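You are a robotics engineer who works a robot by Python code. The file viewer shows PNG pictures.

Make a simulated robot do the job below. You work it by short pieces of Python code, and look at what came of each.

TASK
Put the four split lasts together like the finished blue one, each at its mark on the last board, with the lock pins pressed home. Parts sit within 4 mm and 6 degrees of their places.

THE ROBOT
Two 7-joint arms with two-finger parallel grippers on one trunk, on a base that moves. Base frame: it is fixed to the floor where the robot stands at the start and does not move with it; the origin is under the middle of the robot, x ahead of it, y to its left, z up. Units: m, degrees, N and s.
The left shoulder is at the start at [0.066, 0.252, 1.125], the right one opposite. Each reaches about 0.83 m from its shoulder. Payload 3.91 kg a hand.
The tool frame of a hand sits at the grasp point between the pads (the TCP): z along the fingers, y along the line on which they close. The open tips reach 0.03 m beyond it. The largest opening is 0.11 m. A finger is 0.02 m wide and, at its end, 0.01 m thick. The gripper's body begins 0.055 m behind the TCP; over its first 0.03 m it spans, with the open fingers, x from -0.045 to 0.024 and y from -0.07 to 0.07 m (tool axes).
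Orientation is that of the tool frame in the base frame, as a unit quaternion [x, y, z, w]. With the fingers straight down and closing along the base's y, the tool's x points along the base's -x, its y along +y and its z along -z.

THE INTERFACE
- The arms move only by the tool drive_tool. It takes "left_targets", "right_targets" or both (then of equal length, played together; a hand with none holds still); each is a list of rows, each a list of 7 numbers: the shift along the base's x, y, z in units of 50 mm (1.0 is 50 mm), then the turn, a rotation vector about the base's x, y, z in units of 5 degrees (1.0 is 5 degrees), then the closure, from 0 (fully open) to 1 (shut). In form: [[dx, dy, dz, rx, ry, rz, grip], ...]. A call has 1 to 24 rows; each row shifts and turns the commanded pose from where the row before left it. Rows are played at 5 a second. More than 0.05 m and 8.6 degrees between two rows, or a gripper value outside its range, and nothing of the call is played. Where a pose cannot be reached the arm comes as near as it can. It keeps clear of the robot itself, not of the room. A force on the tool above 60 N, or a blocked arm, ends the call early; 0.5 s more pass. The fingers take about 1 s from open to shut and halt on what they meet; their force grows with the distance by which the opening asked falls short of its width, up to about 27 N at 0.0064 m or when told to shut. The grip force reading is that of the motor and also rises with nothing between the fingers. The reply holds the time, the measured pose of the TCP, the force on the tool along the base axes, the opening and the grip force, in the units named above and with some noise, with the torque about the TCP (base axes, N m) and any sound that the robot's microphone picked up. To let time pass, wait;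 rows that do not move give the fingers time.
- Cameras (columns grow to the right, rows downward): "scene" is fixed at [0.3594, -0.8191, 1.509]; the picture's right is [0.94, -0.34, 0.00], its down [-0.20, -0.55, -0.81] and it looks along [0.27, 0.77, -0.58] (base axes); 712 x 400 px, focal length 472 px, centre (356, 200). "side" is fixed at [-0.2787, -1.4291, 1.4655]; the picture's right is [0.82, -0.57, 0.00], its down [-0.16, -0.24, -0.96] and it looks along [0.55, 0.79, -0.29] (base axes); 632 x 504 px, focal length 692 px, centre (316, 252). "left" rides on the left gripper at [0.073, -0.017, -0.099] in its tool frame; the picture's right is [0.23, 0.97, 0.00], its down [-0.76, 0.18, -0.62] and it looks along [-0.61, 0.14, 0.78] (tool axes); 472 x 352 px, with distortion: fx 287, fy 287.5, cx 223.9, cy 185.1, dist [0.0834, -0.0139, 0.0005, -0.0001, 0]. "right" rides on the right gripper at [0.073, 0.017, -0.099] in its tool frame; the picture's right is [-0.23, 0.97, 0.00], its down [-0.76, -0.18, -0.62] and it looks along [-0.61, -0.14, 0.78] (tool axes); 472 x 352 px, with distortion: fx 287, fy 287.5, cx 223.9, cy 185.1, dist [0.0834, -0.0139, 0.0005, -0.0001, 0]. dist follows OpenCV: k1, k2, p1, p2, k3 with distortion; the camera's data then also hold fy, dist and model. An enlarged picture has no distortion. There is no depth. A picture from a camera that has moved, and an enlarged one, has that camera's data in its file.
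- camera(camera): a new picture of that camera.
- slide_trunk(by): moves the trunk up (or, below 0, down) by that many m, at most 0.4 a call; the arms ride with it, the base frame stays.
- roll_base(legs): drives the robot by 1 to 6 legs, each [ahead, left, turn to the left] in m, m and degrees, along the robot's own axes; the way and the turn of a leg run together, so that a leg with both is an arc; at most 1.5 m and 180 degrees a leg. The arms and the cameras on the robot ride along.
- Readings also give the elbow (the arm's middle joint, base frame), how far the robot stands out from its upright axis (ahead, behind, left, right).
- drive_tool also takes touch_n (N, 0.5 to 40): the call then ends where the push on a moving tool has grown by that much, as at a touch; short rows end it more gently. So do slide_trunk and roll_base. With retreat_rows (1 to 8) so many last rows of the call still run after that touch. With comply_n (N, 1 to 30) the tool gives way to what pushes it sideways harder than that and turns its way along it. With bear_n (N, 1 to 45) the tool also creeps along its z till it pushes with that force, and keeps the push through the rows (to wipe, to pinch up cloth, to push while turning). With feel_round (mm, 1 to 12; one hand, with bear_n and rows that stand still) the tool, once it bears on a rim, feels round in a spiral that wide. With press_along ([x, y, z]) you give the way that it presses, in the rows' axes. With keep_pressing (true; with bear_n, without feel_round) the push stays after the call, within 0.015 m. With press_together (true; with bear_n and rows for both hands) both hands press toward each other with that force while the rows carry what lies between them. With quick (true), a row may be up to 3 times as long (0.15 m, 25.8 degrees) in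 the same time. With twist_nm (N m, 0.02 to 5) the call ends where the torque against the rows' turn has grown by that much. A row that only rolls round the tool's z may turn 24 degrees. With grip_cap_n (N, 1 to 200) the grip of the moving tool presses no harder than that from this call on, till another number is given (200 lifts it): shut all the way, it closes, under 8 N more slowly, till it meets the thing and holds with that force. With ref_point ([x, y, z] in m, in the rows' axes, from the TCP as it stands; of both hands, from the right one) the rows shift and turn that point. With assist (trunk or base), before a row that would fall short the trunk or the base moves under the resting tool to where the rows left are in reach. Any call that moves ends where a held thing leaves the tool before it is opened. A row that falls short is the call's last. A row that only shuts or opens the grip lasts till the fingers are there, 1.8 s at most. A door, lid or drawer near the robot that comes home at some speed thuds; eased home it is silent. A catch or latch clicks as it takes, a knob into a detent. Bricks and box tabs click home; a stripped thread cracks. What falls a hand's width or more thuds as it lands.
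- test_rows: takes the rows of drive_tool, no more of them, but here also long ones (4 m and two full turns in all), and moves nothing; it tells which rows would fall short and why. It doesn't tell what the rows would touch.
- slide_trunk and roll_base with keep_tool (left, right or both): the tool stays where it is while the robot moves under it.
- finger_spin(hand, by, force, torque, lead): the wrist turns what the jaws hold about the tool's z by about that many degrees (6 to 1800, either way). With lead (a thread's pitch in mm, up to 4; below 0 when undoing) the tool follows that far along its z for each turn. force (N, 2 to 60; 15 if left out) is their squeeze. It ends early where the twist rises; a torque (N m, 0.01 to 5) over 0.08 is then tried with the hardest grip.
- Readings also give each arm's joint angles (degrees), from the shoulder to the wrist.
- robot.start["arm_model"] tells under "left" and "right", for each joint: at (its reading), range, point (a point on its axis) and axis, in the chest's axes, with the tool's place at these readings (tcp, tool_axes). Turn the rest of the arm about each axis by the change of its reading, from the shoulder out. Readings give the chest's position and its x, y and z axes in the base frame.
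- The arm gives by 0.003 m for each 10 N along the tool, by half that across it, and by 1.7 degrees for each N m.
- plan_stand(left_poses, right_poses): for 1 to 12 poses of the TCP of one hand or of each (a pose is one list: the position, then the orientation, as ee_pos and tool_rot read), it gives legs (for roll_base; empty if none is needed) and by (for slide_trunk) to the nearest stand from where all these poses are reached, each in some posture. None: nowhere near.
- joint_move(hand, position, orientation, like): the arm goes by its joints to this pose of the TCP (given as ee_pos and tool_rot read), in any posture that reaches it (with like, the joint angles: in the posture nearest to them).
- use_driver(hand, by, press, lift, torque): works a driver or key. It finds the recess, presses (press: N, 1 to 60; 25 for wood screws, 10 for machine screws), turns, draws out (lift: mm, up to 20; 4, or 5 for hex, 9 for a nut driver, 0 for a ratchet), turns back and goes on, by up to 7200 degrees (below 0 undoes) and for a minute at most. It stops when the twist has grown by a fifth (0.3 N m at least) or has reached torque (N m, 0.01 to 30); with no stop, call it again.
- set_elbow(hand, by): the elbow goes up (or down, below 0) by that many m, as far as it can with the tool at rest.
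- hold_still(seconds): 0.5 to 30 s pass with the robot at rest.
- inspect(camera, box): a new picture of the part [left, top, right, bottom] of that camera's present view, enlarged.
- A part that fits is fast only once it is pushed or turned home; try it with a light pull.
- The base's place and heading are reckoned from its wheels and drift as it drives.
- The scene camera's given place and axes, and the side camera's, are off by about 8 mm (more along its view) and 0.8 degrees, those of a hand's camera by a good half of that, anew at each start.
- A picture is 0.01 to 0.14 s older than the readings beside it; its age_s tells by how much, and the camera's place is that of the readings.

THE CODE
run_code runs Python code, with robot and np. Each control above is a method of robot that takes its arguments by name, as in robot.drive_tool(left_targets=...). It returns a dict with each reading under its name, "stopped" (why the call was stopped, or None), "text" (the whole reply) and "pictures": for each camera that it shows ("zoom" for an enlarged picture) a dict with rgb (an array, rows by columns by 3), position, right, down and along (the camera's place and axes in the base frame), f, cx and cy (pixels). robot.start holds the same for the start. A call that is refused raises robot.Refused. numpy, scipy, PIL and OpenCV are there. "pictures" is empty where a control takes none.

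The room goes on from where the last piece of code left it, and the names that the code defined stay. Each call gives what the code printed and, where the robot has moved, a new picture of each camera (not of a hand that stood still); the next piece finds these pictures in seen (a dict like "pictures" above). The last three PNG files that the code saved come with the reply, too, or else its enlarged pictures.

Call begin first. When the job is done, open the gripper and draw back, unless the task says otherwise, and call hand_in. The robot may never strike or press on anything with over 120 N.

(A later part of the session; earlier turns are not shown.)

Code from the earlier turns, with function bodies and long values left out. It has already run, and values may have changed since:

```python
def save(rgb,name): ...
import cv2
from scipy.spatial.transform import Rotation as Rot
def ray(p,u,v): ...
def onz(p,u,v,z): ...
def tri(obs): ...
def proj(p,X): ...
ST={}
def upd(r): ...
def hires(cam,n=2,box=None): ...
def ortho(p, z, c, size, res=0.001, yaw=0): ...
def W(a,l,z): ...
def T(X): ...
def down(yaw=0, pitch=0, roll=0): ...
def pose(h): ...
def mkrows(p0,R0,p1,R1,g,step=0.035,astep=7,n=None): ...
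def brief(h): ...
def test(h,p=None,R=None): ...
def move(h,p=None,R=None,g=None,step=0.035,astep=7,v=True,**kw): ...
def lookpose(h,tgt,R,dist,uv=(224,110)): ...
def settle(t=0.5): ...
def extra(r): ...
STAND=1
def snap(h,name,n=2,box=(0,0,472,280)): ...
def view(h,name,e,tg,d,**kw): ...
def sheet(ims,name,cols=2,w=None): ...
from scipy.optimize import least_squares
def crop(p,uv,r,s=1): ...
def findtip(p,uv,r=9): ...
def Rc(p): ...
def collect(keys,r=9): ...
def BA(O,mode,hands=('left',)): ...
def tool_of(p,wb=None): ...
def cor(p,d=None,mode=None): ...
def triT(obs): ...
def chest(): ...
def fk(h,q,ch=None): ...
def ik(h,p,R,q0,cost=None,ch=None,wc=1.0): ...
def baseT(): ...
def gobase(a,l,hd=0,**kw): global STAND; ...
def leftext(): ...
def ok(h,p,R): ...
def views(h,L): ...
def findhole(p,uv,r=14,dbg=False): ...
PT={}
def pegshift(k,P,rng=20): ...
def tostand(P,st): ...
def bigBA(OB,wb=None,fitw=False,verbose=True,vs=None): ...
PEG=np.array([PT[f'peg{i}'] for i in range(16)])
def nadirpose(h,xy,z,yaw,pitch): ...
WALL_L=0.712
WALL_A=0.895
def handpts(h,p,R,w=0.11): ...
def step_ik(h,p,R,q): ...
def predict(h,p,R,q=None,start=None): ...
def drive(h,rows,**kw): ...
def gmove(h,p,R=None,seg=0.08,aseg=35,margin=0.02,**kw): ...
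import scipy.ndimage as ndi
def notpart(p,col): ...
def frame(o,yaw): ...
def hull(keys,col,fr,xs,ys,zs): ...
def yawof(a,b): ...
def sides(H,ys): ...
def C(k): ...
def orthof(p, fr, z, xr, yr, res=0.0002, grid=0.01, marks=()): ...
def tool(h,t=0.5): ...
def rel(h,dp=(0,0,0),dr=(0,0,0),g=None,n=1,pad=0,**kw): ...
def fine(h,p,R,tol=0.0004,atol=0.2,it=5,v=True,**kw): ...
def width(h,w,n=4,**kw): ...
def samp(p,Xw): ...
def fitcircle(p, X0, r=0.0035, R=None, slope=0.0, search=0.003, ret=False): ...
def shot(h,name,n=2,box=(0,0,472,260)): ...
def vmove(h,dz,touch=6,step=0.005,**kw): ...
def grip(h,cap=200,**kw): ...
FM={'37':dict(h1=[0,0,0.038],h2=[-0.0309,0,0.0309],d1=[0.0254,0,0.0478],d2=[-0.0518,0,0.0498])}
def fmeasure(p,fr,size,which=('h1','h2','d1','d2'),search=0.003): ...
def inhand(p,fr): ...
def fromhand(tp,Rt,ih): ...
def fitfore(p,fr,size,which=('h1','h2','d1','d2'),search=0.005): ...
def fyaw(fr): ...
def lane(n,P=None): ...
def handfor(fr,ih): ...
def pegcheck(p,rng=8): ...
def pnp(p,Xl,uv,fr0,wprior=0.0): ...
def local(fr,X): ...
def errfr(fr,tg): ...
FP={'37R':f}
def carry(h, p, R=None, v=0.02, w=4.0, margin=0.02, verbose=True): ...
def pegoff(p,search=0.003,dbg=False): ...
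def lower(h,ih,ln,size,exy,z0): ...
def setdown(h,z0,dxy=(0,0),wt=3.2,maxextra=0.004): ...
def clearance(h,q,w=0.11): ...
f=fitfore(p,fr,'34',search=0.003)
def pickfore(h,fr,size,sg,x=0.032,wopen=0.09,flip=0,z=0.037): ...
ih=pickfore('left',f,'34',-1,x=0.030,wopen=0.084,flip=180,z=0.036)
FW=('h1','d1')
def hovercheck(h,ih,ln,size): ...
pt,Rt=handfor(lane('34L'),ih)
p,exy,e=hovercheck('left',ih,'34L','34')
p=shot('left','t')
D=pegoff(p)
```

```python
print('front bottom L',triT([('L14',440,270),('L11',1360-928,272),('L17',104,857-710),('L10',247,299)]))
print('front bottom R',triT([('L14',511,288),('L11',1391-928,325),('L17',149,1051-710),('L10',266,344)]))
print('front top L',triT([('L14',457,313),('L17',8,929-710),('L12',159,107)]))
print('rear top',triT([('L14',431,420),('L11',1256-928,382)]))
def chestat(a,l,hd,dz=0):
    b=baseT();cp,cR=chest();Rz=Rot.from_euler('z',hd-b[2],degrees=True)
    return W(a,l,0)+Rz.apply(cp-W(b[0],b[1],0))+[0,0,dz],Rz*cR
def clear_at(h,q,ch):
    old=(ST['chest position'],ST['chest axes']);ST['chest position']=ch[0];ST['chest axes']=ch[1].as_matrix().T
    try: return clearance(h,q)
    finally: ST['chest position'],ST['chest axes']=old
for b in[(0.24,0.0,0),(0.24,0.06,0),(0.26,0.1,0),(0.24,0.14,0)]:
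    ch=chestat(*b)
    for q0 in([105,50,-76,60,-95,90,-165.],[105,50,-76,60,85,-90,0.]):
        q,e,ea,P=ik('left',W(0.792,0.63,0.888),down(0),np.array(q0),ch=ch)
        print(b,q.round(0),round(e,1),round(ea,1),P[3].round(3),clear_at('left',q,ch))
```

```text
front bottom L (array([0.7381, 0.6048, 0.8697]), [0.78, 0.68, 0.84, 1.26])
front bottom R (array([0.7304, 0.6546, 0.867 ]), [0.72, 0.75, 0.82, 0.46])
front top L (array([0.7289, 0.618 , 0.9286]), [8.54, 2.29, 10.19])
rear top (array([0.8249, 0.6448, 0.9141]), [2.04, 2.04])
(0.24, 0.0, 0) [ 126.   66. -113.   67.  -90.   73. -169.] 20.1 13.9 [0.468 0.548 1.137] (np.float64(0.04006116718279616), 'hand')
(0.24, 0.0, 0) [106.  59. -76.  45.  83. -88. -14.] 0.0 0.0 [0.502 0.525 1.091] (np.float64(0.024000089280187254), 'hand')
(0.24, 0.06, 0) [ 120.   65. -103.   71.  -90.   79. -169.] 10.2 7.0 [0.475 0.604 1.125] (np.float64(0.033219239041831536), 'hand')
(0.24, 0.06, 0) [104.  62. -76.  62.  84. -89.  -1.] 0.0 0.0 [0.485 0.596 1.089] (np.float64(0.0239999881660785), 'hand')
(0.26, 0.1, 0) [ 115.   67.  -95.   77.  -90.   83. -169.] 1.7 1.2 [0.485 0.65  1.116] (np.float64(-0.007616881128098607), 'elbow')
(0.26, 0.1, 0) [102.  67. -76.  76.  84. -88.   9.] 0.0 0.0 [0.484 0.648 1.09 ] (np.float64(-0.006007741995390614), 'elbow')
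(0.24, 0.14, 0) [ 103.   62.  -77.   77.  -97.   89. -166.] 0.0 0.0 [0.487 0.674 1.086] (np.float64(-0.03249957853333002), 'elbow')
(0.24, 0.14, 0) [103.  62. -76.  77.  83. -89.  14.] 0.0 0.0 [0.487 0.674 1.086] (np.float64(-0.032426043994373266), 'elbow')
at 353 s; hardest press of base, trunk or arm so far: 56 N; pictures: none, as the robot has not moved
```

```python
def register(p,search=0.007,apply=True):
    global PEG,WALL_L,WALL_A
    D=pegoff(p,search)
    idx=list(D);d=np.array([D[i] for i in idx]);med=np.median(d,0);keep=np.linalg.norm(d-med,axis=1)<3;idx=[i for i,k in zip(idx,keep) if k];d=d[keep]/1000
    A=T(PEG[idx])[:,:2];c=A.mean(0);t=d.mean(0);a=A-c
    th=(a[:,0]*(d-t)[:,1]-a[:,1]*(d-t)[:,0]).sum()/((a**2).sum()+0.0005)
    res=d-t-th*np.stack([-a[:,1],a[:,0]],1);print('register',idx,'t mm',(t*1000).round(2),'deg',round(np.degrees(th),3),'res',(np.abs(res).max()*1000).round(2))
    if not apply: return
    Rz=Rot.from_rotvec([0,0,th]);cw=W(*c,0);tw=W(*t,0);m=lambda X:Rz.apply(X-cw)+cw+tw
    PEG=m(PEG)
    for k in PT: PT[k]=m(PT[k])
    for Dd in(FP,PARTS):
        for k in Dd: Dd[k]=(m(Dd[k][0]),Rz*Dd[k][1])
    WALL_L+=t[1];WALL_A+=t[0]
PARTS={'H34L':frame([*PT['H34L'][:2],0.85],188.8)}
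gmove('left',W(0.60,0.38,1.05),down(99))
gobase(0.235,0.03)
gmove('left',W(0.63,0.36,1.03),down(99,-10))
p=shot('left','t');register(p)
f=PARTS['H34L'];pg=f[0]+f[1].apply([-0.036,0,0.055]);Rg=down(fyaw(f)-90)
print(predict('left',pg+[0,0,0.09],Rg),ok('left',pg,Rg))
gmove('left',pg+W(0,-0.03,0.09),Rg,seg=0.06,step=0.025)
p=shot('left','H34La',3,(60,0,400,240));save(p['rgb'],'a.png')
```

```text
left T=[0.5987 0.3807 1.0508] yaw,pitch,roll=99.39,-0.20,-0.43 w=0.1097 gf=0.0 F=[-0.3, -0.3, 0.6] tq=[0.0, 0.0, -0.01] elb=[0.369 0.561 1.136] q=[116.9, 68.4, -68.8, 111.5, -82.6, 108.8, -36.9] err=1.6mm 0.61deg
>> None ['hardest press of base, trunk or arm so far: 56 N', 'stops so far: 1']
base [0.2385 0.033  0.3   ] stand 3 [0.514, 0.294, 0.624, 0.585]
left T=[0.6313 0.3607 1.0293] yaw,pitch,roll=99.03,-10.16,0.29 w=0.1097 gf=0.0 F=[-0.7, 0.8, 0.1] tq=[0.0, 0.0, -0.01] elb=[0.416 0.597 1.127] q=[111.9, 75.5, -66.3, 124.1, -75.3, 97.3, -30.4] err=1.7mm 0.33deg
register [4, 5, 6, 7, 13, 14, 15] t mm [ 0.01 -0.88] deg 0.113 res 0.24
((np.float64(0.020918009607697012), 'wrist'), array([ 114.8011,   60.864 ,  -71.7628,   53.4966, -100.6586,  101.7853,  -89.9164])) True
left T=[0.7828 0.6081 0.9955] yaw,pitch,roll=99.06,0.14,0.18 w=0.1097 gf=0.1 F=[-0.1, 0.6, -0.7] tq=[-0.01, 0.0, -0.01] elb=[0.488 0.562 1.125] q=[114.5, 62.0, -72.4, 60.6, -98.7, 102.3, -83.5] err=3.0mm 0.27deg
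at 366 s; hardest press of base, trunk or arm so far: 56 N; pictures: scene, right, left, side, a.png
```

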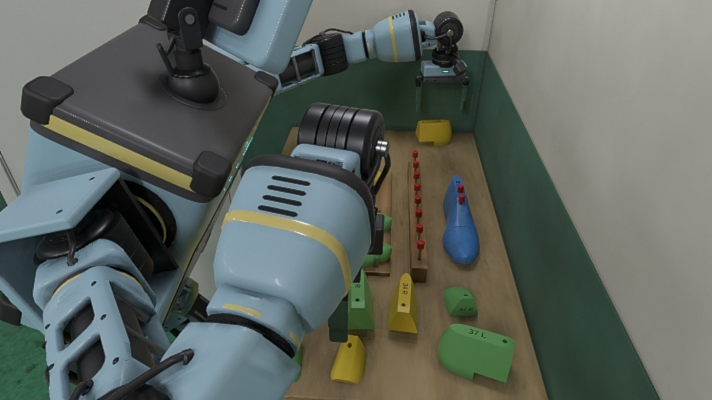

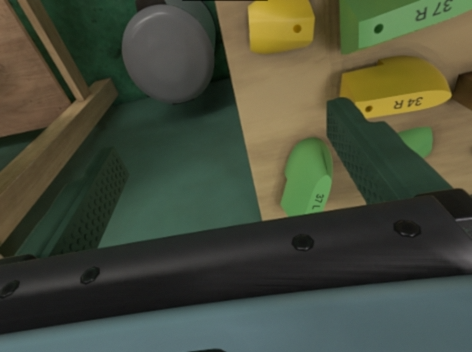

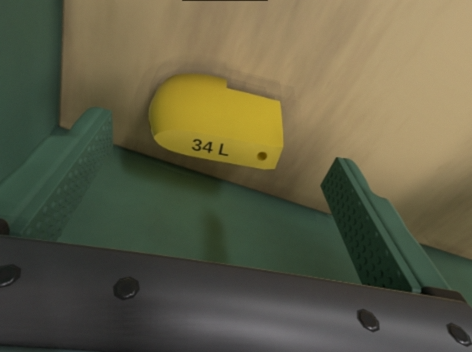

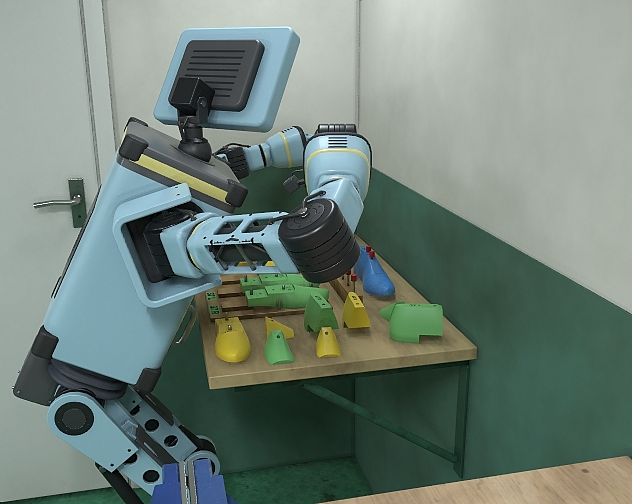

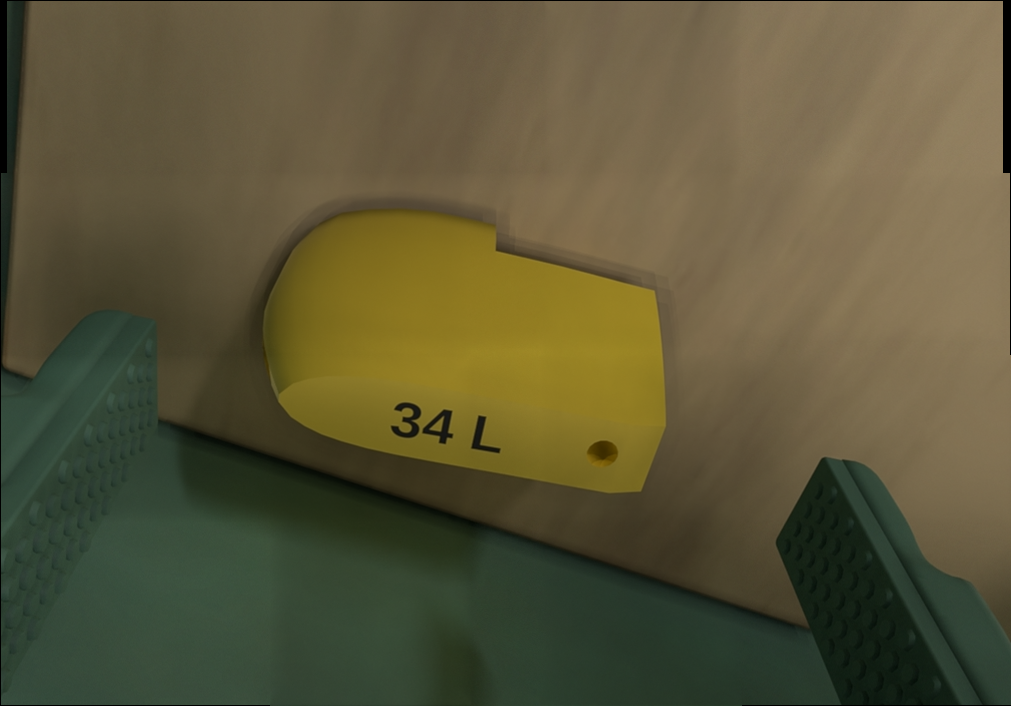

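```python
X,r,e=fitcircle(p,PT['H34L'],0.0035,ret=True,search=0.004);print(T(X),T(PT['H34L']),r,e)
obs=[('H34La',*proj(p,X)[0])]
for k in('L11','L12','L14'):
    q=C(k);Xk=fitcircle(q,PT['H34L'],0.0035,search=0.004);obs.append((k,*proj(q,Xk)[0]))
print(triT(obs))
f=frame([*X[:2],0.85],188.9);PARTS['H34L']=f
sheet([orthof(p,f,z,(-0.10,0.03),(-0.05,0.05),0.0002) for z in(0.0182,0.067)],'a.png')
```

```text
[0.7464 0.63   0.917 ] [0.748  0.6297 0.917 ] 3.71 0.026
(array([0.7476, 0.6293, 0.9188]), [0.54, 0.17, 0.81, 0.51])
at 366 s; hardest press of base, trunk or arm so far: 56 N; pictures: a.png
```

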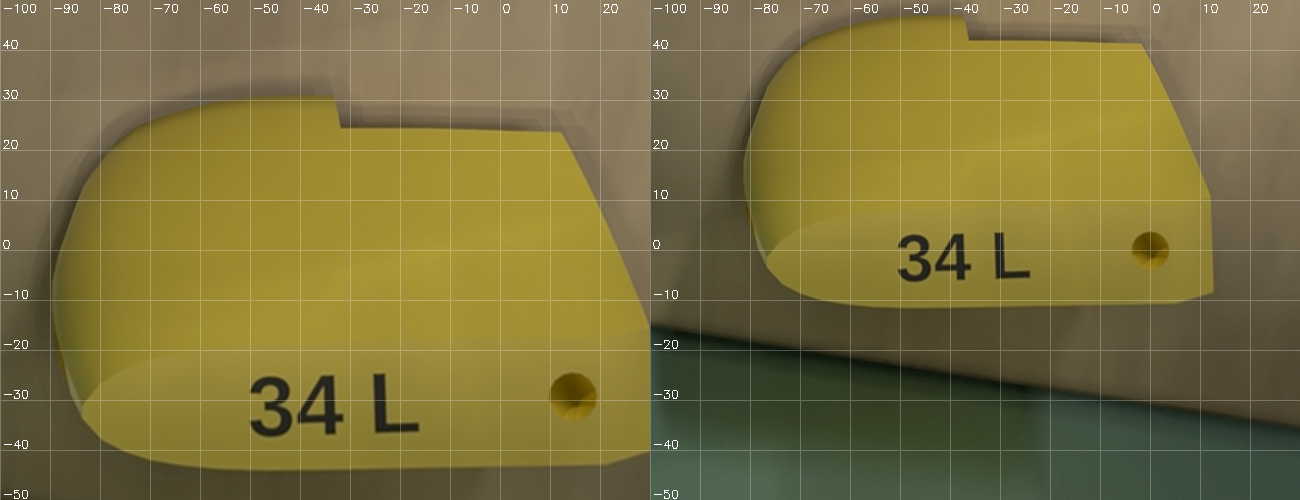

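```python
f=frame([*X[:2],0.85],190.0);PARTS['H34L']=f
pg=f[0]+f[1].apply([-0.0375,0.002,0.050]);Rg=down(100)
print(predict('left',pg+[0,0,0.06],Rg))
gmove('left',pg+[0,0,0.06],Rg,step=0.01,margin=0.015);fine('left',pg+[0,0,0.06],Rg,tol=0.001,it=2)
r=vmove('left',-0.06,touch=3,step=0.004)
p=shot('left','t');print(ST['left_mean force'],T(p['tp'])-T(pg),ST['stands out'])
if not r['stopped']:
    grip('left');p1=shot('left','g1')
    rel('left',(0,0,0.015),n=6);p2=shot('left','g2');print(ST['left_mean force'],ST['left_gripper_width'])
    sheet([p,p1,p2],'a.png')
```

```text
((np.float64(0.021602696541372084), 'wrist'), array([111.3155,  61.6492, -73.1056,  54.5851, -99.0612,  97.3981, -88.2346]))
left T=[0.7845 0.6341 0.9602] yaw,pitch,roll=100.28,0.05,-0.48 w=0.1097 gf=0.0 F=[0.7, -0.5, -0.5] tq=[0.0, -0.01, 0.0] elb=[0.483 0.564 1.112] q=[111.0, 61.8, -72.8, 55.1, -99.1, 97.1, -87.5] err=0.9mm 0.56deg
fine it=2 err [ 0.66 -0.3  -0.73] [-0.13 -0.1   0.12] F [0.12, -0.09, 0.02]
left T=[0.783  0.6336 0.901 ] yaw,pitch,roll=99.80,0.23,0.11 w=0.1097 gf=0.1 F=[0.6, -0.3, 0.2] tq=[0.02, 0.0, 0.01] elb=[0.484 0.561 1.092] q=[104.4, 61.4, -73.2, 54.5, -98.2, 90.6, -88.2]
[-0.06, 0.2, 0.21] [-0.0001 -0.0007  0.0008] [0.618, 0.294, 0.649, 0.585]
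width 0.0998 gf 26.8 F [0.06, 0.11, -0.07] tq [0.01, 0.0, 0.01]
[0.15, -0.13, -2.18] 0.0998
at 378 s; hardest press of base, trunk or arm so far: 56 N; pictures: scene, left, side, a.png
```

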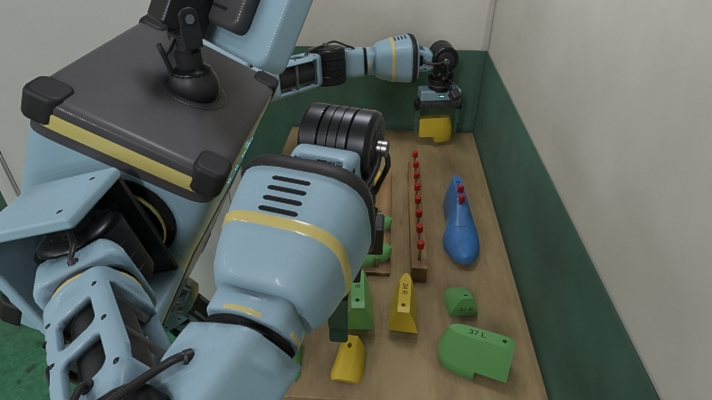

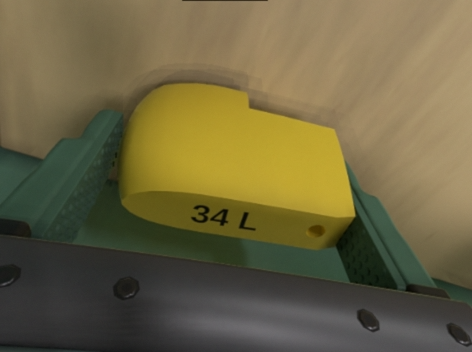

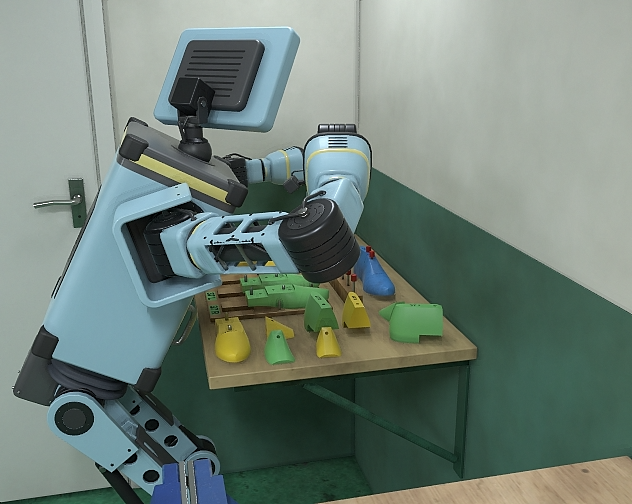

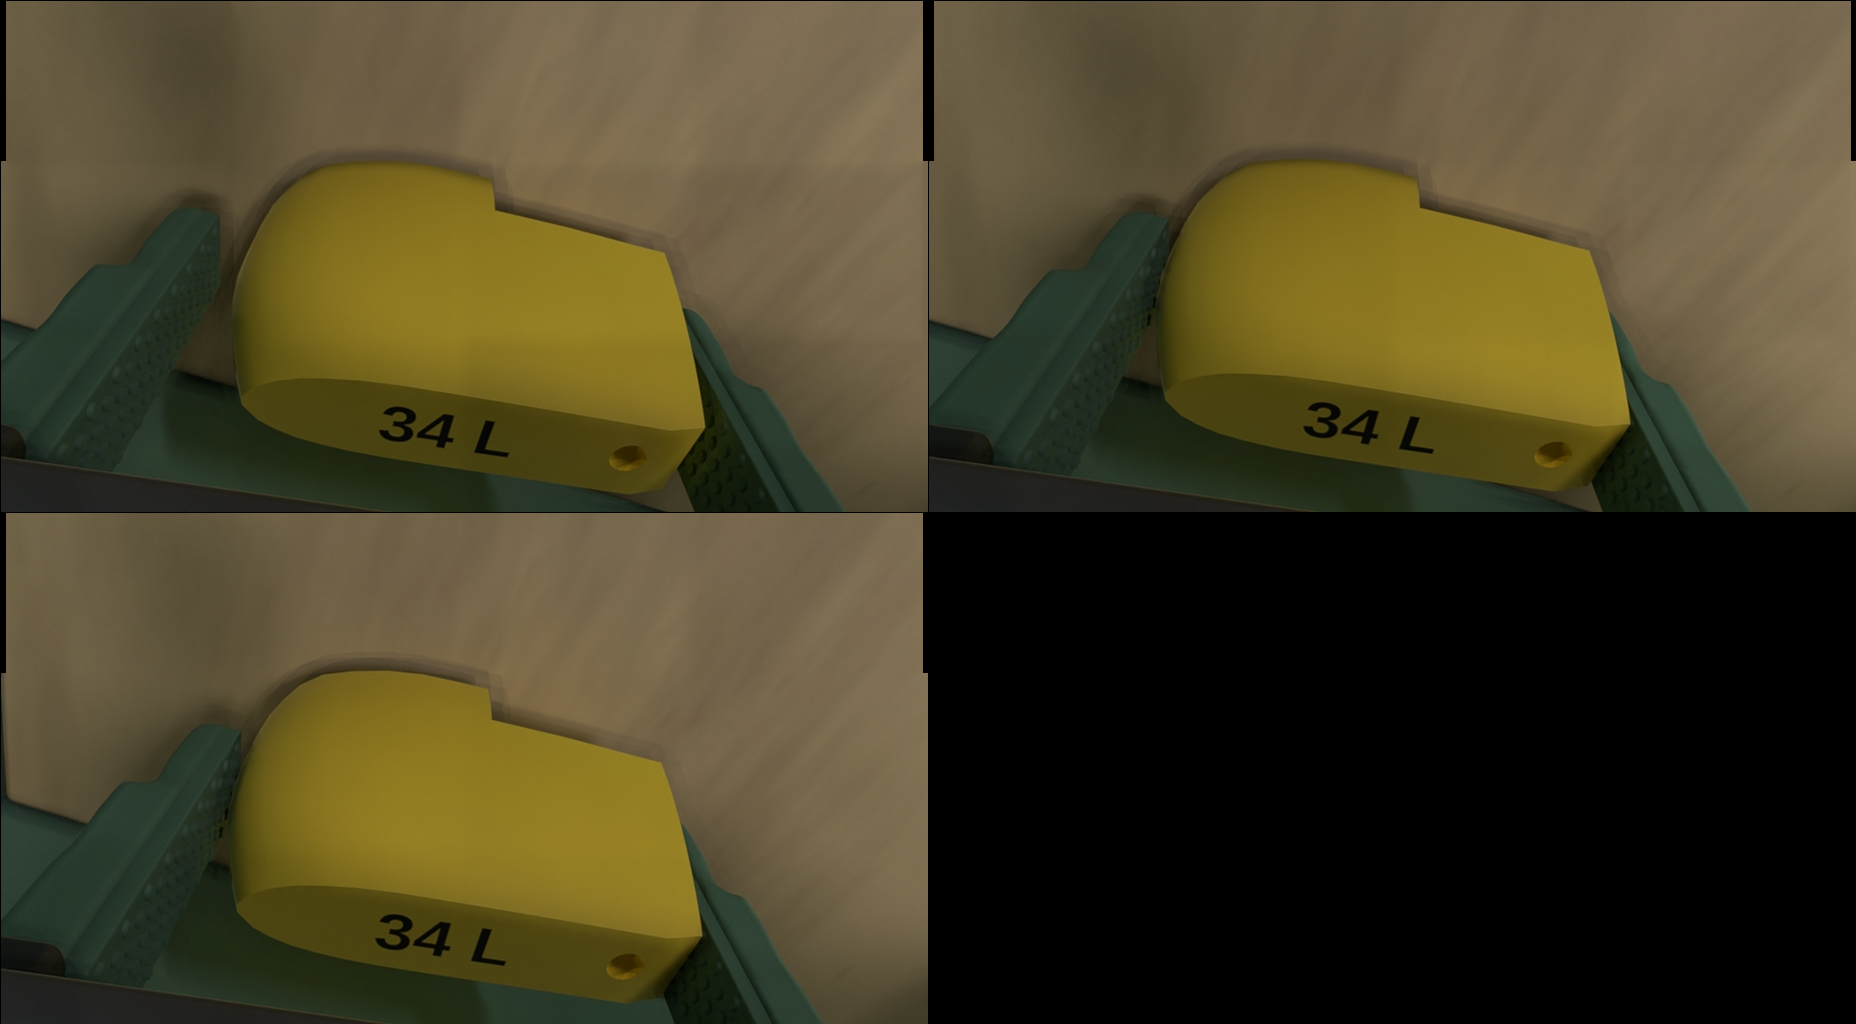

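```python
X=fitcircle(p1,f[0]+[0,0,0.0688],0.0037,search=0.004);f=frame([*X[:2],0.85],190.0);ih=inhand(p1,f)
p,R=pose('left');carry('left',p+W(0,-0.02,0.04),margin=0.015)
def gobase(a,l,hd=0,**kw):
    global STAND
    b=baseT();d=Rot.from_euler('z',-b[2],degrees=True).apply([a-b[0],l-b[1],0])
    r=upd(robot.roll_base(legs=[[float(d[0]),float(d[1]),float(hd-b[2])]],**kw));STAND+=1
    ex=[l for l in extra(r) if not l.startswith(('hardest press','stops so far'))]
    if r['stopped'] or ex: print('>>',r['stopped'],ex)
    settle(1.0);print('base',baseT(),'stand',STAND,ST['stands out']);return r
gobase(0.11,-0.04)
print(brief('left'))
tg=frame(W(0.56,0.51,0.85),270);pt,Rt=handfor(tg,ih)
carry('left',pt+[0,0,0.04],Rt)
carry('left',pt+[0,0,0.01],Rt);tp,_=fine('left',pt+[0,0,0.01],Rt,tol=0.001,it=1)
setdown('left',tp[2]-pt[2],wt=2.0,maxextra=0.005)
```

```text
left T=[0.7817 0.6151 0.9569] yaw,pitch,roll=99.80,-0.43,0.20 w=0.0998 gf=26.3 F=[0.5, -0.2, -1.6] tq=[-0.02, 0.01, -0.03] elb=[0.477 0.564 1.109] q=[109.5, 62.5, -71.7, 59.8, -98.5, 97.7, -84.2] err=2.2
base [ 0.1123 -0.0417  0.    ] stand 4 [0.613, 0.294, 0.634, 0.585]
left T=[0.6583 0.5412 0.9563] yaw,pitch,roll=99.64,-0.43,0.20 w=0.0998 gf=26.9 F=[-0.3, -0.4, -3.0] tq=[-0.01, -0.01, 0.01] elb=[0.356 0.495 1.109] q=[109.5, 62.5, -71.7, 59.9, -98.5, 97.7, -84.2]
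left T=[0.5597 0.5472 0.9398] yaw,pitch,roll=-179.96,-0.40,0.27 w=0.0998 gf=27.0 F=[0.6, -0.2, -2.2] tq=[-0.01, 0.0, 0.01] elb=[0.249 0.534 1.117] q=[98.9, 82.2, -67.9, 86.3, -92.5, 92.9, 3.8] err=1.3
left T=[0.5592 0.5457 0.9113] yaw,pitch,roll=-179.96,-0.40,0.27 w=0.0998 gf=26.9 F=[0.0, -0.5, -2.4] tq=[0.02, 0.0, -0.04] elb=[0.248 0.535 1.108] q=[95.7, 82.2, -69.3, 86.4, -92.7, 88.4, 3.8] err=0.9
fine it=1 err [-0.27 -0.05  0.43] [-0.   -0.04  0.08] F [-0.14, -0.02, -2.22]
[0.5597 0.5447 0.9025] [0.48, -0.05, -1.61]
[0.5581 0.5454 0.9019] [0.15, -0.52, -1.23] [-0.01, -0.02, -0.04]
[0.5581 0.5453 0.9018] [-0.17, -0.62, -0.23] [0.05, -0.05, 0.02]
at 395 s; hardest press of base, trunk or arm so far: 56 N; pictures: scene, right, left, side
```

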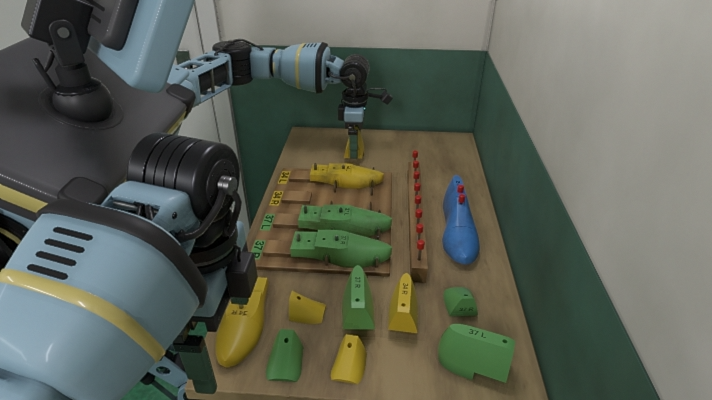

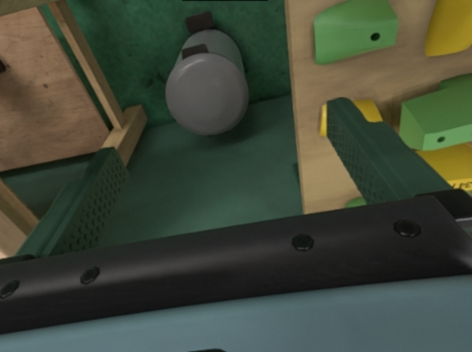

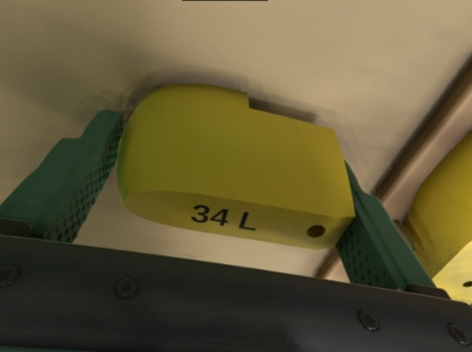

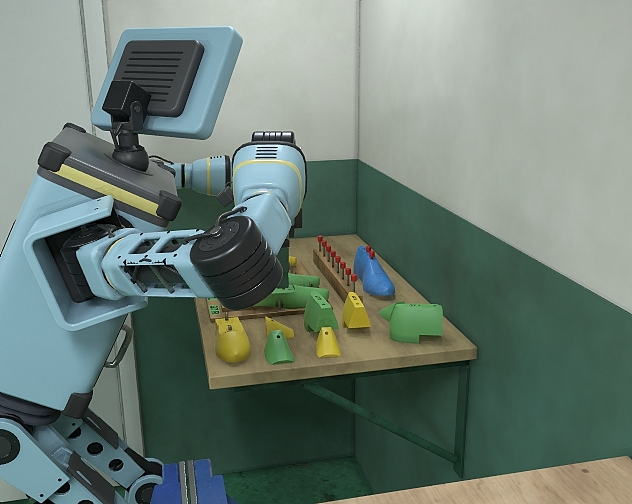

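```python
width('left',0.11,n=5)
r=vmove('left',0.075,touch=3,step=0.004);assert not r['stopped']
gmove('left',W(0.53,0.36,1.02),down(180,-10))
p=shot('left','t');register(p)
FP['34L']=fitfore(p,FP['34L'],'34',search=0.003);print(errfr(FP['34L'],lane('34L')))
gmove('left',W(0.56,0.50,1.0),down(90))
p=shot('left','H34Lb',3,(60,0,400,240));save(p['rgb'],'a.png')
```

```text
width 0.1099 gf 0.1 F [-0.3, -0.3, -0.5]
left T=[0.5583 0.545  0.9747] yaw,pitch,roll=179.70,-0.36,0.04 w=0.1099 gf=0.0 F=[-0.6, 0.0, 0.1] tq=[-0.04, 0.0, 0.0] elb=[0.251 0.537 1.119] q=[100.7, 81.7, -63.9, 86.3, -92.9, 98.7, 3.5]
left T=[0.5303 0.3623 1.022 ] yaw,pitch,roll=179.82,-10.01,-0.24 w=0.1099 gf=0.1 F=[0.5, 0.3, 0.0] tq=[0.0, 0.02, 0.01] elb=[0.255 0.536 1.126] q=[103.4, 81.0, -60.0, 122.3, -89.8, 97.4, 40.2] err=3.1mm 0.27deg
register [3, 4, 5, 6, 7, 12] t mm [1.82 1.5 ] deg -0.049 res 0.25
   h1 local [-1.05  0.42] 3.2 0.033 px [350.4 232.2]
   h2 local [-1.23  0.48] 3.17 0.031 px [342.7 289.6]
   d1 local [-0.98  0.39] 2.03 0.023 px [356.6 180. ]
   d2 local [-1.26  0.53] 1.96 0.04 px [331.6 346.8]
fore at [0.5176 0.3942] yaw -0.09 res [[0.08, -0.01], [-0.1, 0.0], [0.15, 0.01], [-0.13, 0.0]]
(array([ 0.97, -0.16,  0.  ]), array([ 0.  ,  0.  , -0.04]))
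left T=[0.559  0.5012 0.9985] yaw,pitch,roll=90.28,0.16,0.03 w=0.1099 gf=0.0 F=[-1.1, 0.0, -0.3] tq=[0.01, -0.01, 0.03] elb=[0.26  0.536 1.117] q=[98.9, 79.9, -58.3, 93.1, -92.6, 103.7, -77.9] err=2.2mm 0.33deg
at 409 s; hardest press of base, trunk or arm so far: 56 N; pictures: scene, left, side, a.png
```

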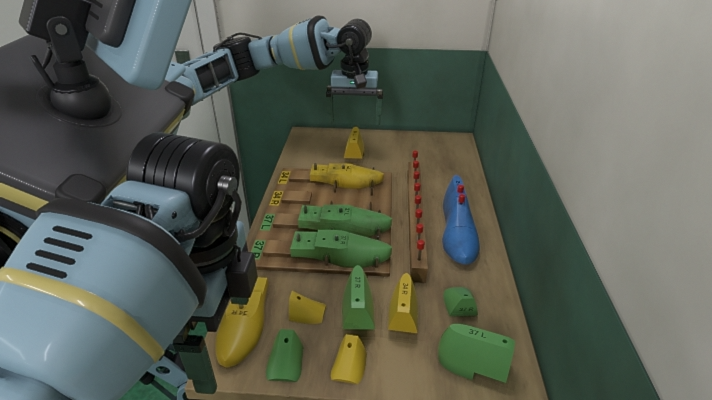

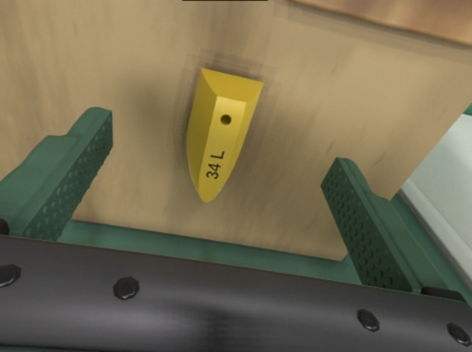

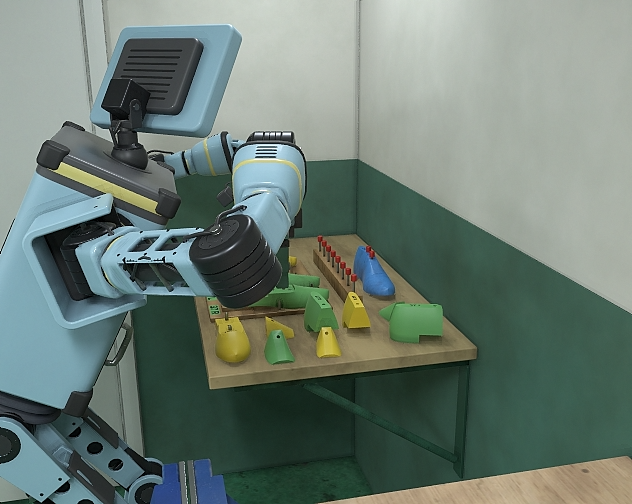

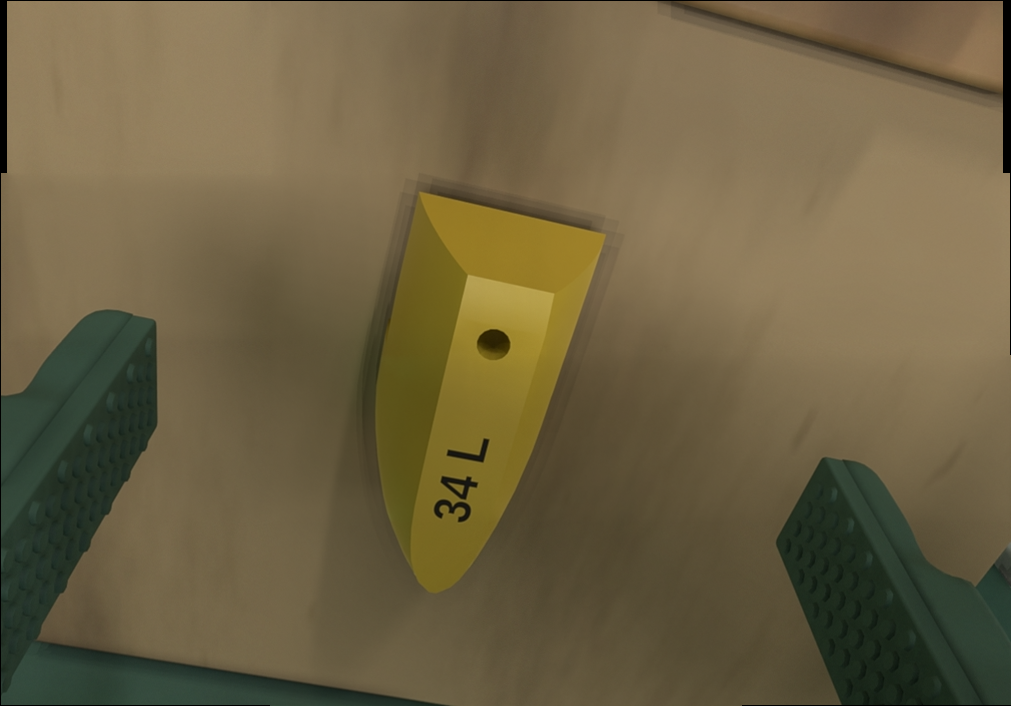

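```python
def edgepts(p,P3,P3b,rng):
    a=proj(p,P3);b=proj(p,P3b);t=b-a;t/=np.linalg.norm(t,axis=1)[:,None]+1e-12;n=np.stack([-t[:,1],t[:,0]],1)
    s=np.arange(-rng-3,rng+3.01,0.25);im=p['rgb'].astype(np.float32);pr=0
    for k in(-1.5,0,1.5):
        U=a[:,None]+n[:,None]*s[None,:,None]+k*t[:,None]
        pr=pr+np.stack([ndi.map_coordinates(im[...,c],[U[...,1],U[...,0]],order=1,mode='nearest') for c in range(3)],-1)/3
    g=np.linalg.norm(ndi.gaussian_filter1d(pr,3,axis=1,order=1),axis=2)[:,12:-12]*4;s=s[12:-12]
    j=(g*np.exp(-0.5*(s/(1.2*rng))**2)).argmax(1);jj=np.clip(j,1,len(s)-2);i=np.arange(len(a))
    den=g[i,jj-1]-2*g[i,jj]+g[i,jj+1];sub=np.where(den<-1e-9,0.5*(g[i,jj-1]-g[i,jj+1])/np.minimum(den,-1e-9),0)
    off=s[jj]+0.25*np.clip(sub,-1,1);H,Wd=im.shape[:2]
    w=np.clip((g[i,j]-0.8)/4,0,1)*(a[:,0]>12)*(a[:,0]<Wd-12)*(a[:,1]>4)*(a[:,1]<H-4)*(j==jj)
    return a+n*off[:,None],n,w
def seg(A,B,n=20,m=0.06):
    A=np.array(A,float);B=np.array(B,float);t=np.linspace(m,1-m,n)[:,None];P=A+t*(B-A);return P,P+(B-A)*0.01
def fitline(p,A,B,rng=4):
    P,Pb=seg(A,B,30);u,n,w=edgepts(p,P,Pb,rng);u=u[w>0.2]
    vx,vy,x,y=cv2.fitLine(u.astype(np.float32),cv2.DIST_HUBER,0.2,0.001,0.001).ravel();d=np.array([vx,vy],float);c=np.array([x,y],float)
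    ab=proj(p,np.array([A,B]));return [c+d*((q-c)@d) for q in ab]
def edgeyaw(p,A,B,rng=4):
    a,b=fitline(p,A,B,rng);A2,B2=onz(p,*a,A[2]),onz(p,*b,B[2]);return A2,B2
pa=p
A,B=edgeyaw(pa,onz(pa,419,192,0.8682),onz(pa,606,234,0.8682));print(T(A),T(B),yawof(A,B))
X=fitcircle(pa,onz(pa,493,344,0.9188),0.0037);print(T(X))
f=frame([*X[:2],0.85],yawof(A,B)+90);print(fyaw(f),local(f,A),local(f,B))
gmove('left',W(0.56,0.46,0.955),down(90,10))
pb=shot('left','H34Lc',3,(60,0,400,260));
def onx(p,u,v,fr,x):
    o,d=ray(p,u,v);o=local(fr,o);d=fr[1].inv().apply(d);return o+d*(x-o[0])/d[0]
def mark(p,pts,s=1,col=(255,0,0)):
    im=np.ascontiguousarray(cv2.resize(p['rgb'],None,fx=s,fy=s,interpolation=cv2.INTER_CUBIC))
    for u in proj(p,np.array(pts)): 
        if np.isfinite(u).all() and abs(u).max()<1e4: cv2.circle(im,(int(round((u[0]+.5)*s-.5)),int(round((u[1]+.5)*s-.5))),1,col,-1)
    return im
save(mark(pb,[A,B,X]),'a.png')
```

```text
[0.5806 0.4949 0.8682] [0.531  0.4945 0.8682] -179.53092643998116
[0.5582 0.5078 0.9188]
-89.53092643998114 [0.013  0.0222 0.0182] [ 0.013  -0.0273  0.0182]
left T=[0.5625 0.4597 0.9547] yaw,pitch,roll=90.30,10.12,-0.18 w=0.1099 gf=0.0 F=[0.3, 0.1, -1.4] tq=[0.01, -0.02, -0.03] elb=[0.271 0.527 1.103] q=[94.7, 77.4, -61.8, 104.2, -102.5, 101.2, -65.7] err=2.6mm 0.35deg
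at 410 s; hardest press of base, trunk or arm so far: 56 N; pictures: scene, left, side, a.png
```

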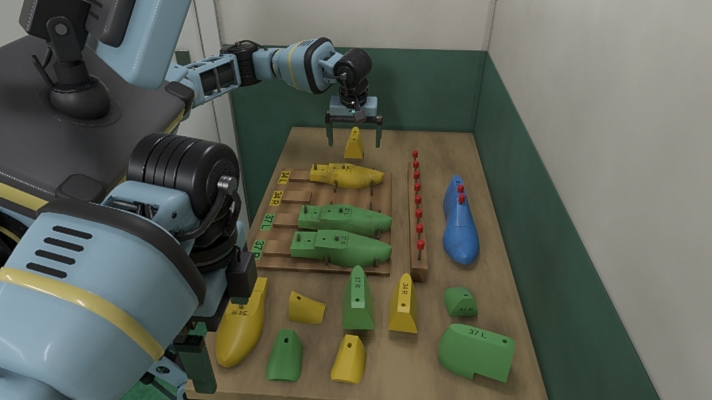

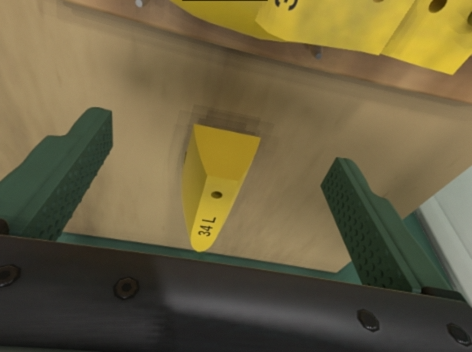

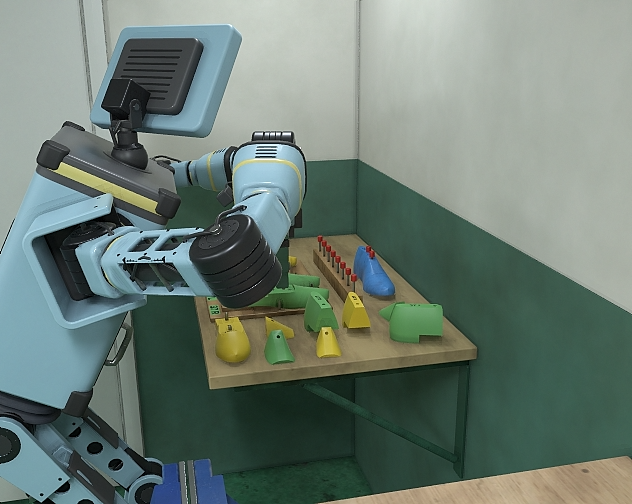

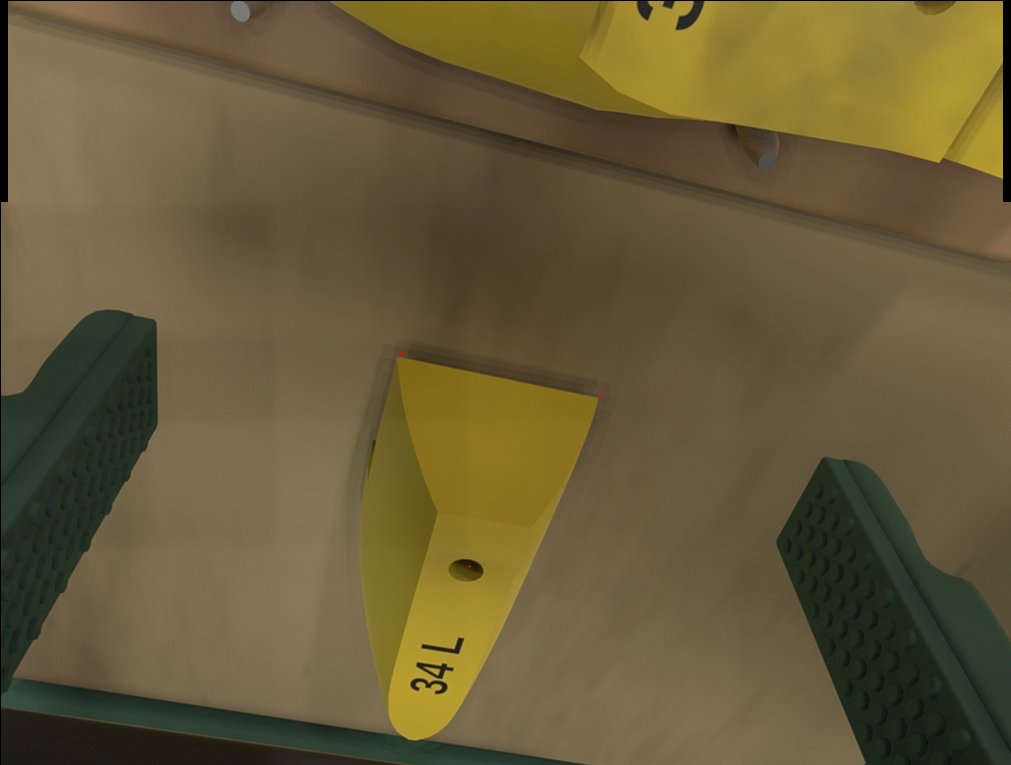

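```python
xf=0.013
def trace_side(p,fr,x,z0,z1,y0,y1,bulge,n=14):
    zs=np.linspace(z0,z1,n+2)[1:-1];t=(zs-z0)/(z1-z0);ys=y0+(y1-y0)*t+np.sign(y0)*bulge*4*t*(1-t)
    for rng in(10,3):
        L=np.stack([np.full(n,x),ys,zs],1);Lb=L+np.gradient(L,axis=0)*0.05
        u,nn,w=edgepts(p,fr[0]+fr[1].apply(L),fr[0]+fr[1].apply(Lb),rng)
        Q=np.array([onx(p,*q,fr,x) for q in u]);c=np.polyfit(np.r_[Q[:,2],z0,z1],np.r_[Q[:,1],y0,y1],3,w=np.r_[w+1e-3,1,1]);ys=np.polyval(c,zs)
    return c
TL=onx(pa,467,274,f,xf);TR=onx(pa,554,293,f,xf);print(TL,TR)
zt=(TL[2]+TR[2])/2
cL=trace_side(pa,f,xf,0.0182,zt,0.0222,TL[1],0.002);cR=trace_side(pa,f,xf,0.0182,zt,-0.0273,TR[1],0.002)
zs=np.linspace(0.0182,zt,8);print(zs,np.polyval(cL,zs),np.polyval(cR,zs))
print('top',[local(f,onz(pa,u,v,0.9188)) for u,v in[(460,307),(548,326),(423,488),(515,452),(433,593)]])
def heelmodel(name):
    s=1/0.909 if name[:2]=='37' else 1.0;sg=1 if name[2]=='L' else -1
    P=[];Pb=[]
    def add(a,b): P.append(a);Pb.append(b)
    add(*seg([xf,0.0222,0.0182],[xf,-0.0273,0.0182],30))
    add(*seg([xf,TL[1],zt],[xf,TR[1],zt],8,0.15))
    z=np.linspace(0.021,zt-0.003,16)
    for c in(cL,cR): add(np.stack([0*z+xf,np.polyval(c,z),z],1),np.stack([0*z+xf,np.polyval(c,z+0.0003),z+0.0003],1))
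    P=np.vstack(P)*s;Pb=np.vstack(Pb)*s
    for Q in(P,Pb): Q[:,0]=(0.0134*s-0.0004)
    a=np.linspace(0,2*np.pi,24,endpoint=False);circ=lambda a:np.stack([0.0037*np.cos(a),0.0037*np.sin(a),0*a+0.0688*s],1)
    P=np.vstack([P,circ(a)]);Pb=np.vstack([Pb,circ(a+0.02)])
    return P*[1,sg,1],Pb*[1,sg,1]
def track(p,fr,model,dof=(0,1,5),rngs=(14,6,3,2),v=True,prior=None):
    P,Pb=model;dof=list(dof);f0=fr
    for rng in rngs:
        u,n,w=edgepts(p,fr[0]+fr[1].apply(P),fr[0]+fr[1].apply(Pb),rng)
        def mk(x):
            y=np.zeros(6);y[dof]=x;return fr[0]+fr[1].apply(y[:3]/1000),fr[1]*Rot.from_rotvec(y[3:],degrees=True)
        def res(x):
            g=mk(x);r=w*((proj(p,g[0]+g[1].apply(P))-u)*n).sum(1)
            if prior is not None: r=np.r_[r,np.r_[local(f0,g[0])*1000,(f0[1].inv()*g[1]).as_rotvec(degrees=True)]*prior]
            return r
        s=least_squares(res,np.zeros(len(dof)),loss='cauchy',f_scale=max(0.4,rng/5));fr=mk(s.x)
    e=np.abs(s.fun[:len(P)])[w>0.3]
    if v: print('track',errfr(fr,f0),'n',len(e),'/',len(P),'med',np.median(e).round(2),'90%',np.percentile(e,90).round(2))
    return fr
def over(p,fr,model,s=1): return mark(p,fr[0]+fr[1].apply(model[0]),s)
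HM=heelmodel('34L')
fa=track(pa,f,HM,range(6));fb=track(pb,f,HM);fb6=track(pb,fb,HM,range(6))
sheet([over(pa,fa,HM)[130:430,330:680],over(pb,fb6,HM)[320:620,330:680]],'a.png',w=800)
```

```text
[0.013  0.0087 0.0652] [ 0.013  -0.0106  0.0652]
[0.0182 0.0249 0.0316 0.0383 0.0451 0.0518 0.0585 0.0652] [0.0223 0.0212 0.0198 0.0182 0.0162 0.014  0.0115 0.0087] [-0.0271 -0.026  -0.0247 -0.0229 -0.0207 -0.018  -0.0145 -0.0104]
top [array([0.0069, 0.0089, 0.0688]), array([ 0.0069, -0.0107,  0.0688]), array([-0.0417,  0.0084,  0.0688]), array([-0.0263, -0.0114,  0.0688]), array([-0.0759, -0.0003,  0.0688])]
track (array([-0.03,  0.12, -0.4 ]), array([ 0.13, -0.12, -0.05])) n 89 / 94 med 0.05 90% 0.18
track (array([-1.06,  0.75,  0.  ]), array([0.  , 0.  , 0.19])) n 93 / 94 med 0.28 90% 1.3
track (array([ 0.15,  0.27, -0.42]), array([ 0.41, -0.88, -0.36])) n 92 / 94 med 0.09 90% 0.6
at 410 s; hardest press of base, trunk or arm so far: 56 N; pictures: a.png
```

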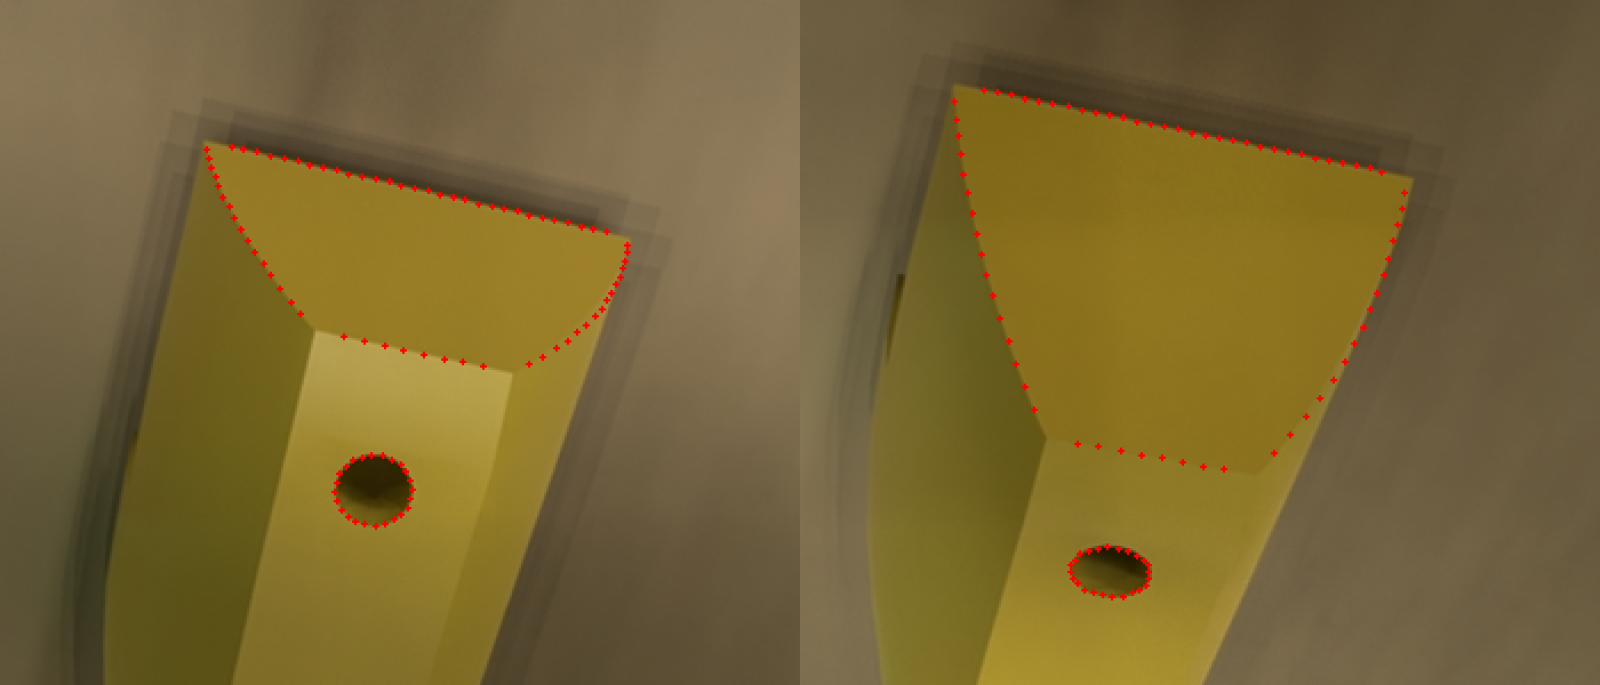

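```python
def pickheel(h,name,f,x=-0.024,wopen=0.07,flip=180):
    s=1/0.909 if name[:2]=='37' else 1.0;sg=1 if name[2]=='L' else -1;HM=heelmodel(name)
    pg=f[0]+f[1].apply([x,-sg*0.0024*s,0.0182*s+(0.001 if s>1 else 0)+0.0025+0.03]);Rg=down(fyaw(f)+flip)
    assert ok(h,pg,Rg)
    width(h,wopen,grip_cap_n=200)
    gmove(h,pg+[0,0,0.075],Rg,step=0.02);fine(h,pg+[0,0,0.075],Rg,tol=0.001,it=1)
    r=vmove(h,-0.045,touch=4)
    if r['stopped']: raise RuntimeError('touch')
    p=shot(h,'t');f=track(p,f,HM);pg=f[0]+f[1].apply([x,-sg*0.0024*s,0.0182*s+(0.001 if s>1 else 0)+0.0025+0.03]);Rg=down(fyaw(f)+flip)
    r=rel(h,pg-p['tp'],np.degrees((Rg*p['Rt'].inv()).as_rotvec()),n=8,touch_n=4)
    if r['stopped']: raise RuntimeError('touch')
    p0=shot(h,'g0');f=track(p0,f,HM);f06=track(p0,f,HM,range(6));print('tcp in part',local(f,p0['tp']))
    grip(h)
    p1=shot(h,'g1');f1=track(p1,f,HM);f16=track(p1,f1,HM,range(6))
    rel(h,(0,0,0.02),n=8);p2=shot(h,'g2');print(ST[h+'_mean force'],ST[h+'_torque'],ST[h+'_gripper_width'])
    f2=track(p2,fromhand(p2['tp'],p2['Rt'],inhand(p1,f16)),HM,range(6))
    sheet([over(p1,f1,HM),over(p2,f2,HM)],'a.png')
    return inhand(p1,f1),HM
ih,HM=pickheel('left','34L',f)
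```

```text
width 0.07 gf 0.1 F [0.3, -0.5, 0.0]
left T=[0.5553 0.5308 0.9772] yaw,pitch,roll=90.28,0.25,-0.03 w=0.07 gf=0.2 F=[0.3, 0.1, 1.1] tq=[0.0, 0.0, 0.02] elb=[0.251 0.536 1.115] q=[95.1, 81.7, -58.2, 89.6, -93.4, 99.8, -83.1] err=1.8mm 0.32deg
fine it=1 err [-0.68 -0.88 -0.39] [ 0.18 -0.03  0.19] F [0.09, 0.23, 0.23]
left T=[0.5544 0.5324 0.9312] yaw,pitch,roll=90.13,-0.25,0.03 w=0.07 gf=0.1 F=[0.8, 1.2, 0.6] tq=[0.0, -0.02, 0.01] elb=[0.246 0.538 1.115] q=[89.8, 82.3, -60.4, 89.6, -93.4, 92.3, -83.5]
track (array([-1.11,  0.27,  0.  ]), array([0. , 0. , 0.1])) n 93 / 94 med 0.35 90% 1.55
track (array([0.78, 0.08, 0.  ]), array([0.  , 0.  , 0.18])) n 87 / 94 med 0.29 90% 0.63
track (array([0.18, 0.16, 0.1 ]), array([ 0.12, -0.18, -0.21])) n 88 / 94 med 0.05 90% 0.42
tcp in part [-0.0238 -0.002   0.0496]
width 0.0494 gf 27.5 F [-0.15, -0.09, 0.15] tq [-0.02, 0.01, 0.0]
track (array([ 0.4 , -0.68,  0.  ]), array([0.  , 0.  , 0.58])) n 78 / 94 med 0.44 90% 1.94
track (array([-0.28,  0.13, -0.18]), array([0.11, 0.5 , 0.04])) n 88 / 94 med 0.05 90% 0.36
[0.41, 0.21, -1.96] [-0.03, -0.01, 0.0] 0.0494
track (array([-0.  ,  0.  ,  0.01]), array([ 0.  , -0.01,  0.01])) n 88 / 94 med 0.05 90% 0.36
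at 425 s; hardest press of base, trunk or arm so far: 56 N; pictures: scene, left, side, a.png
```

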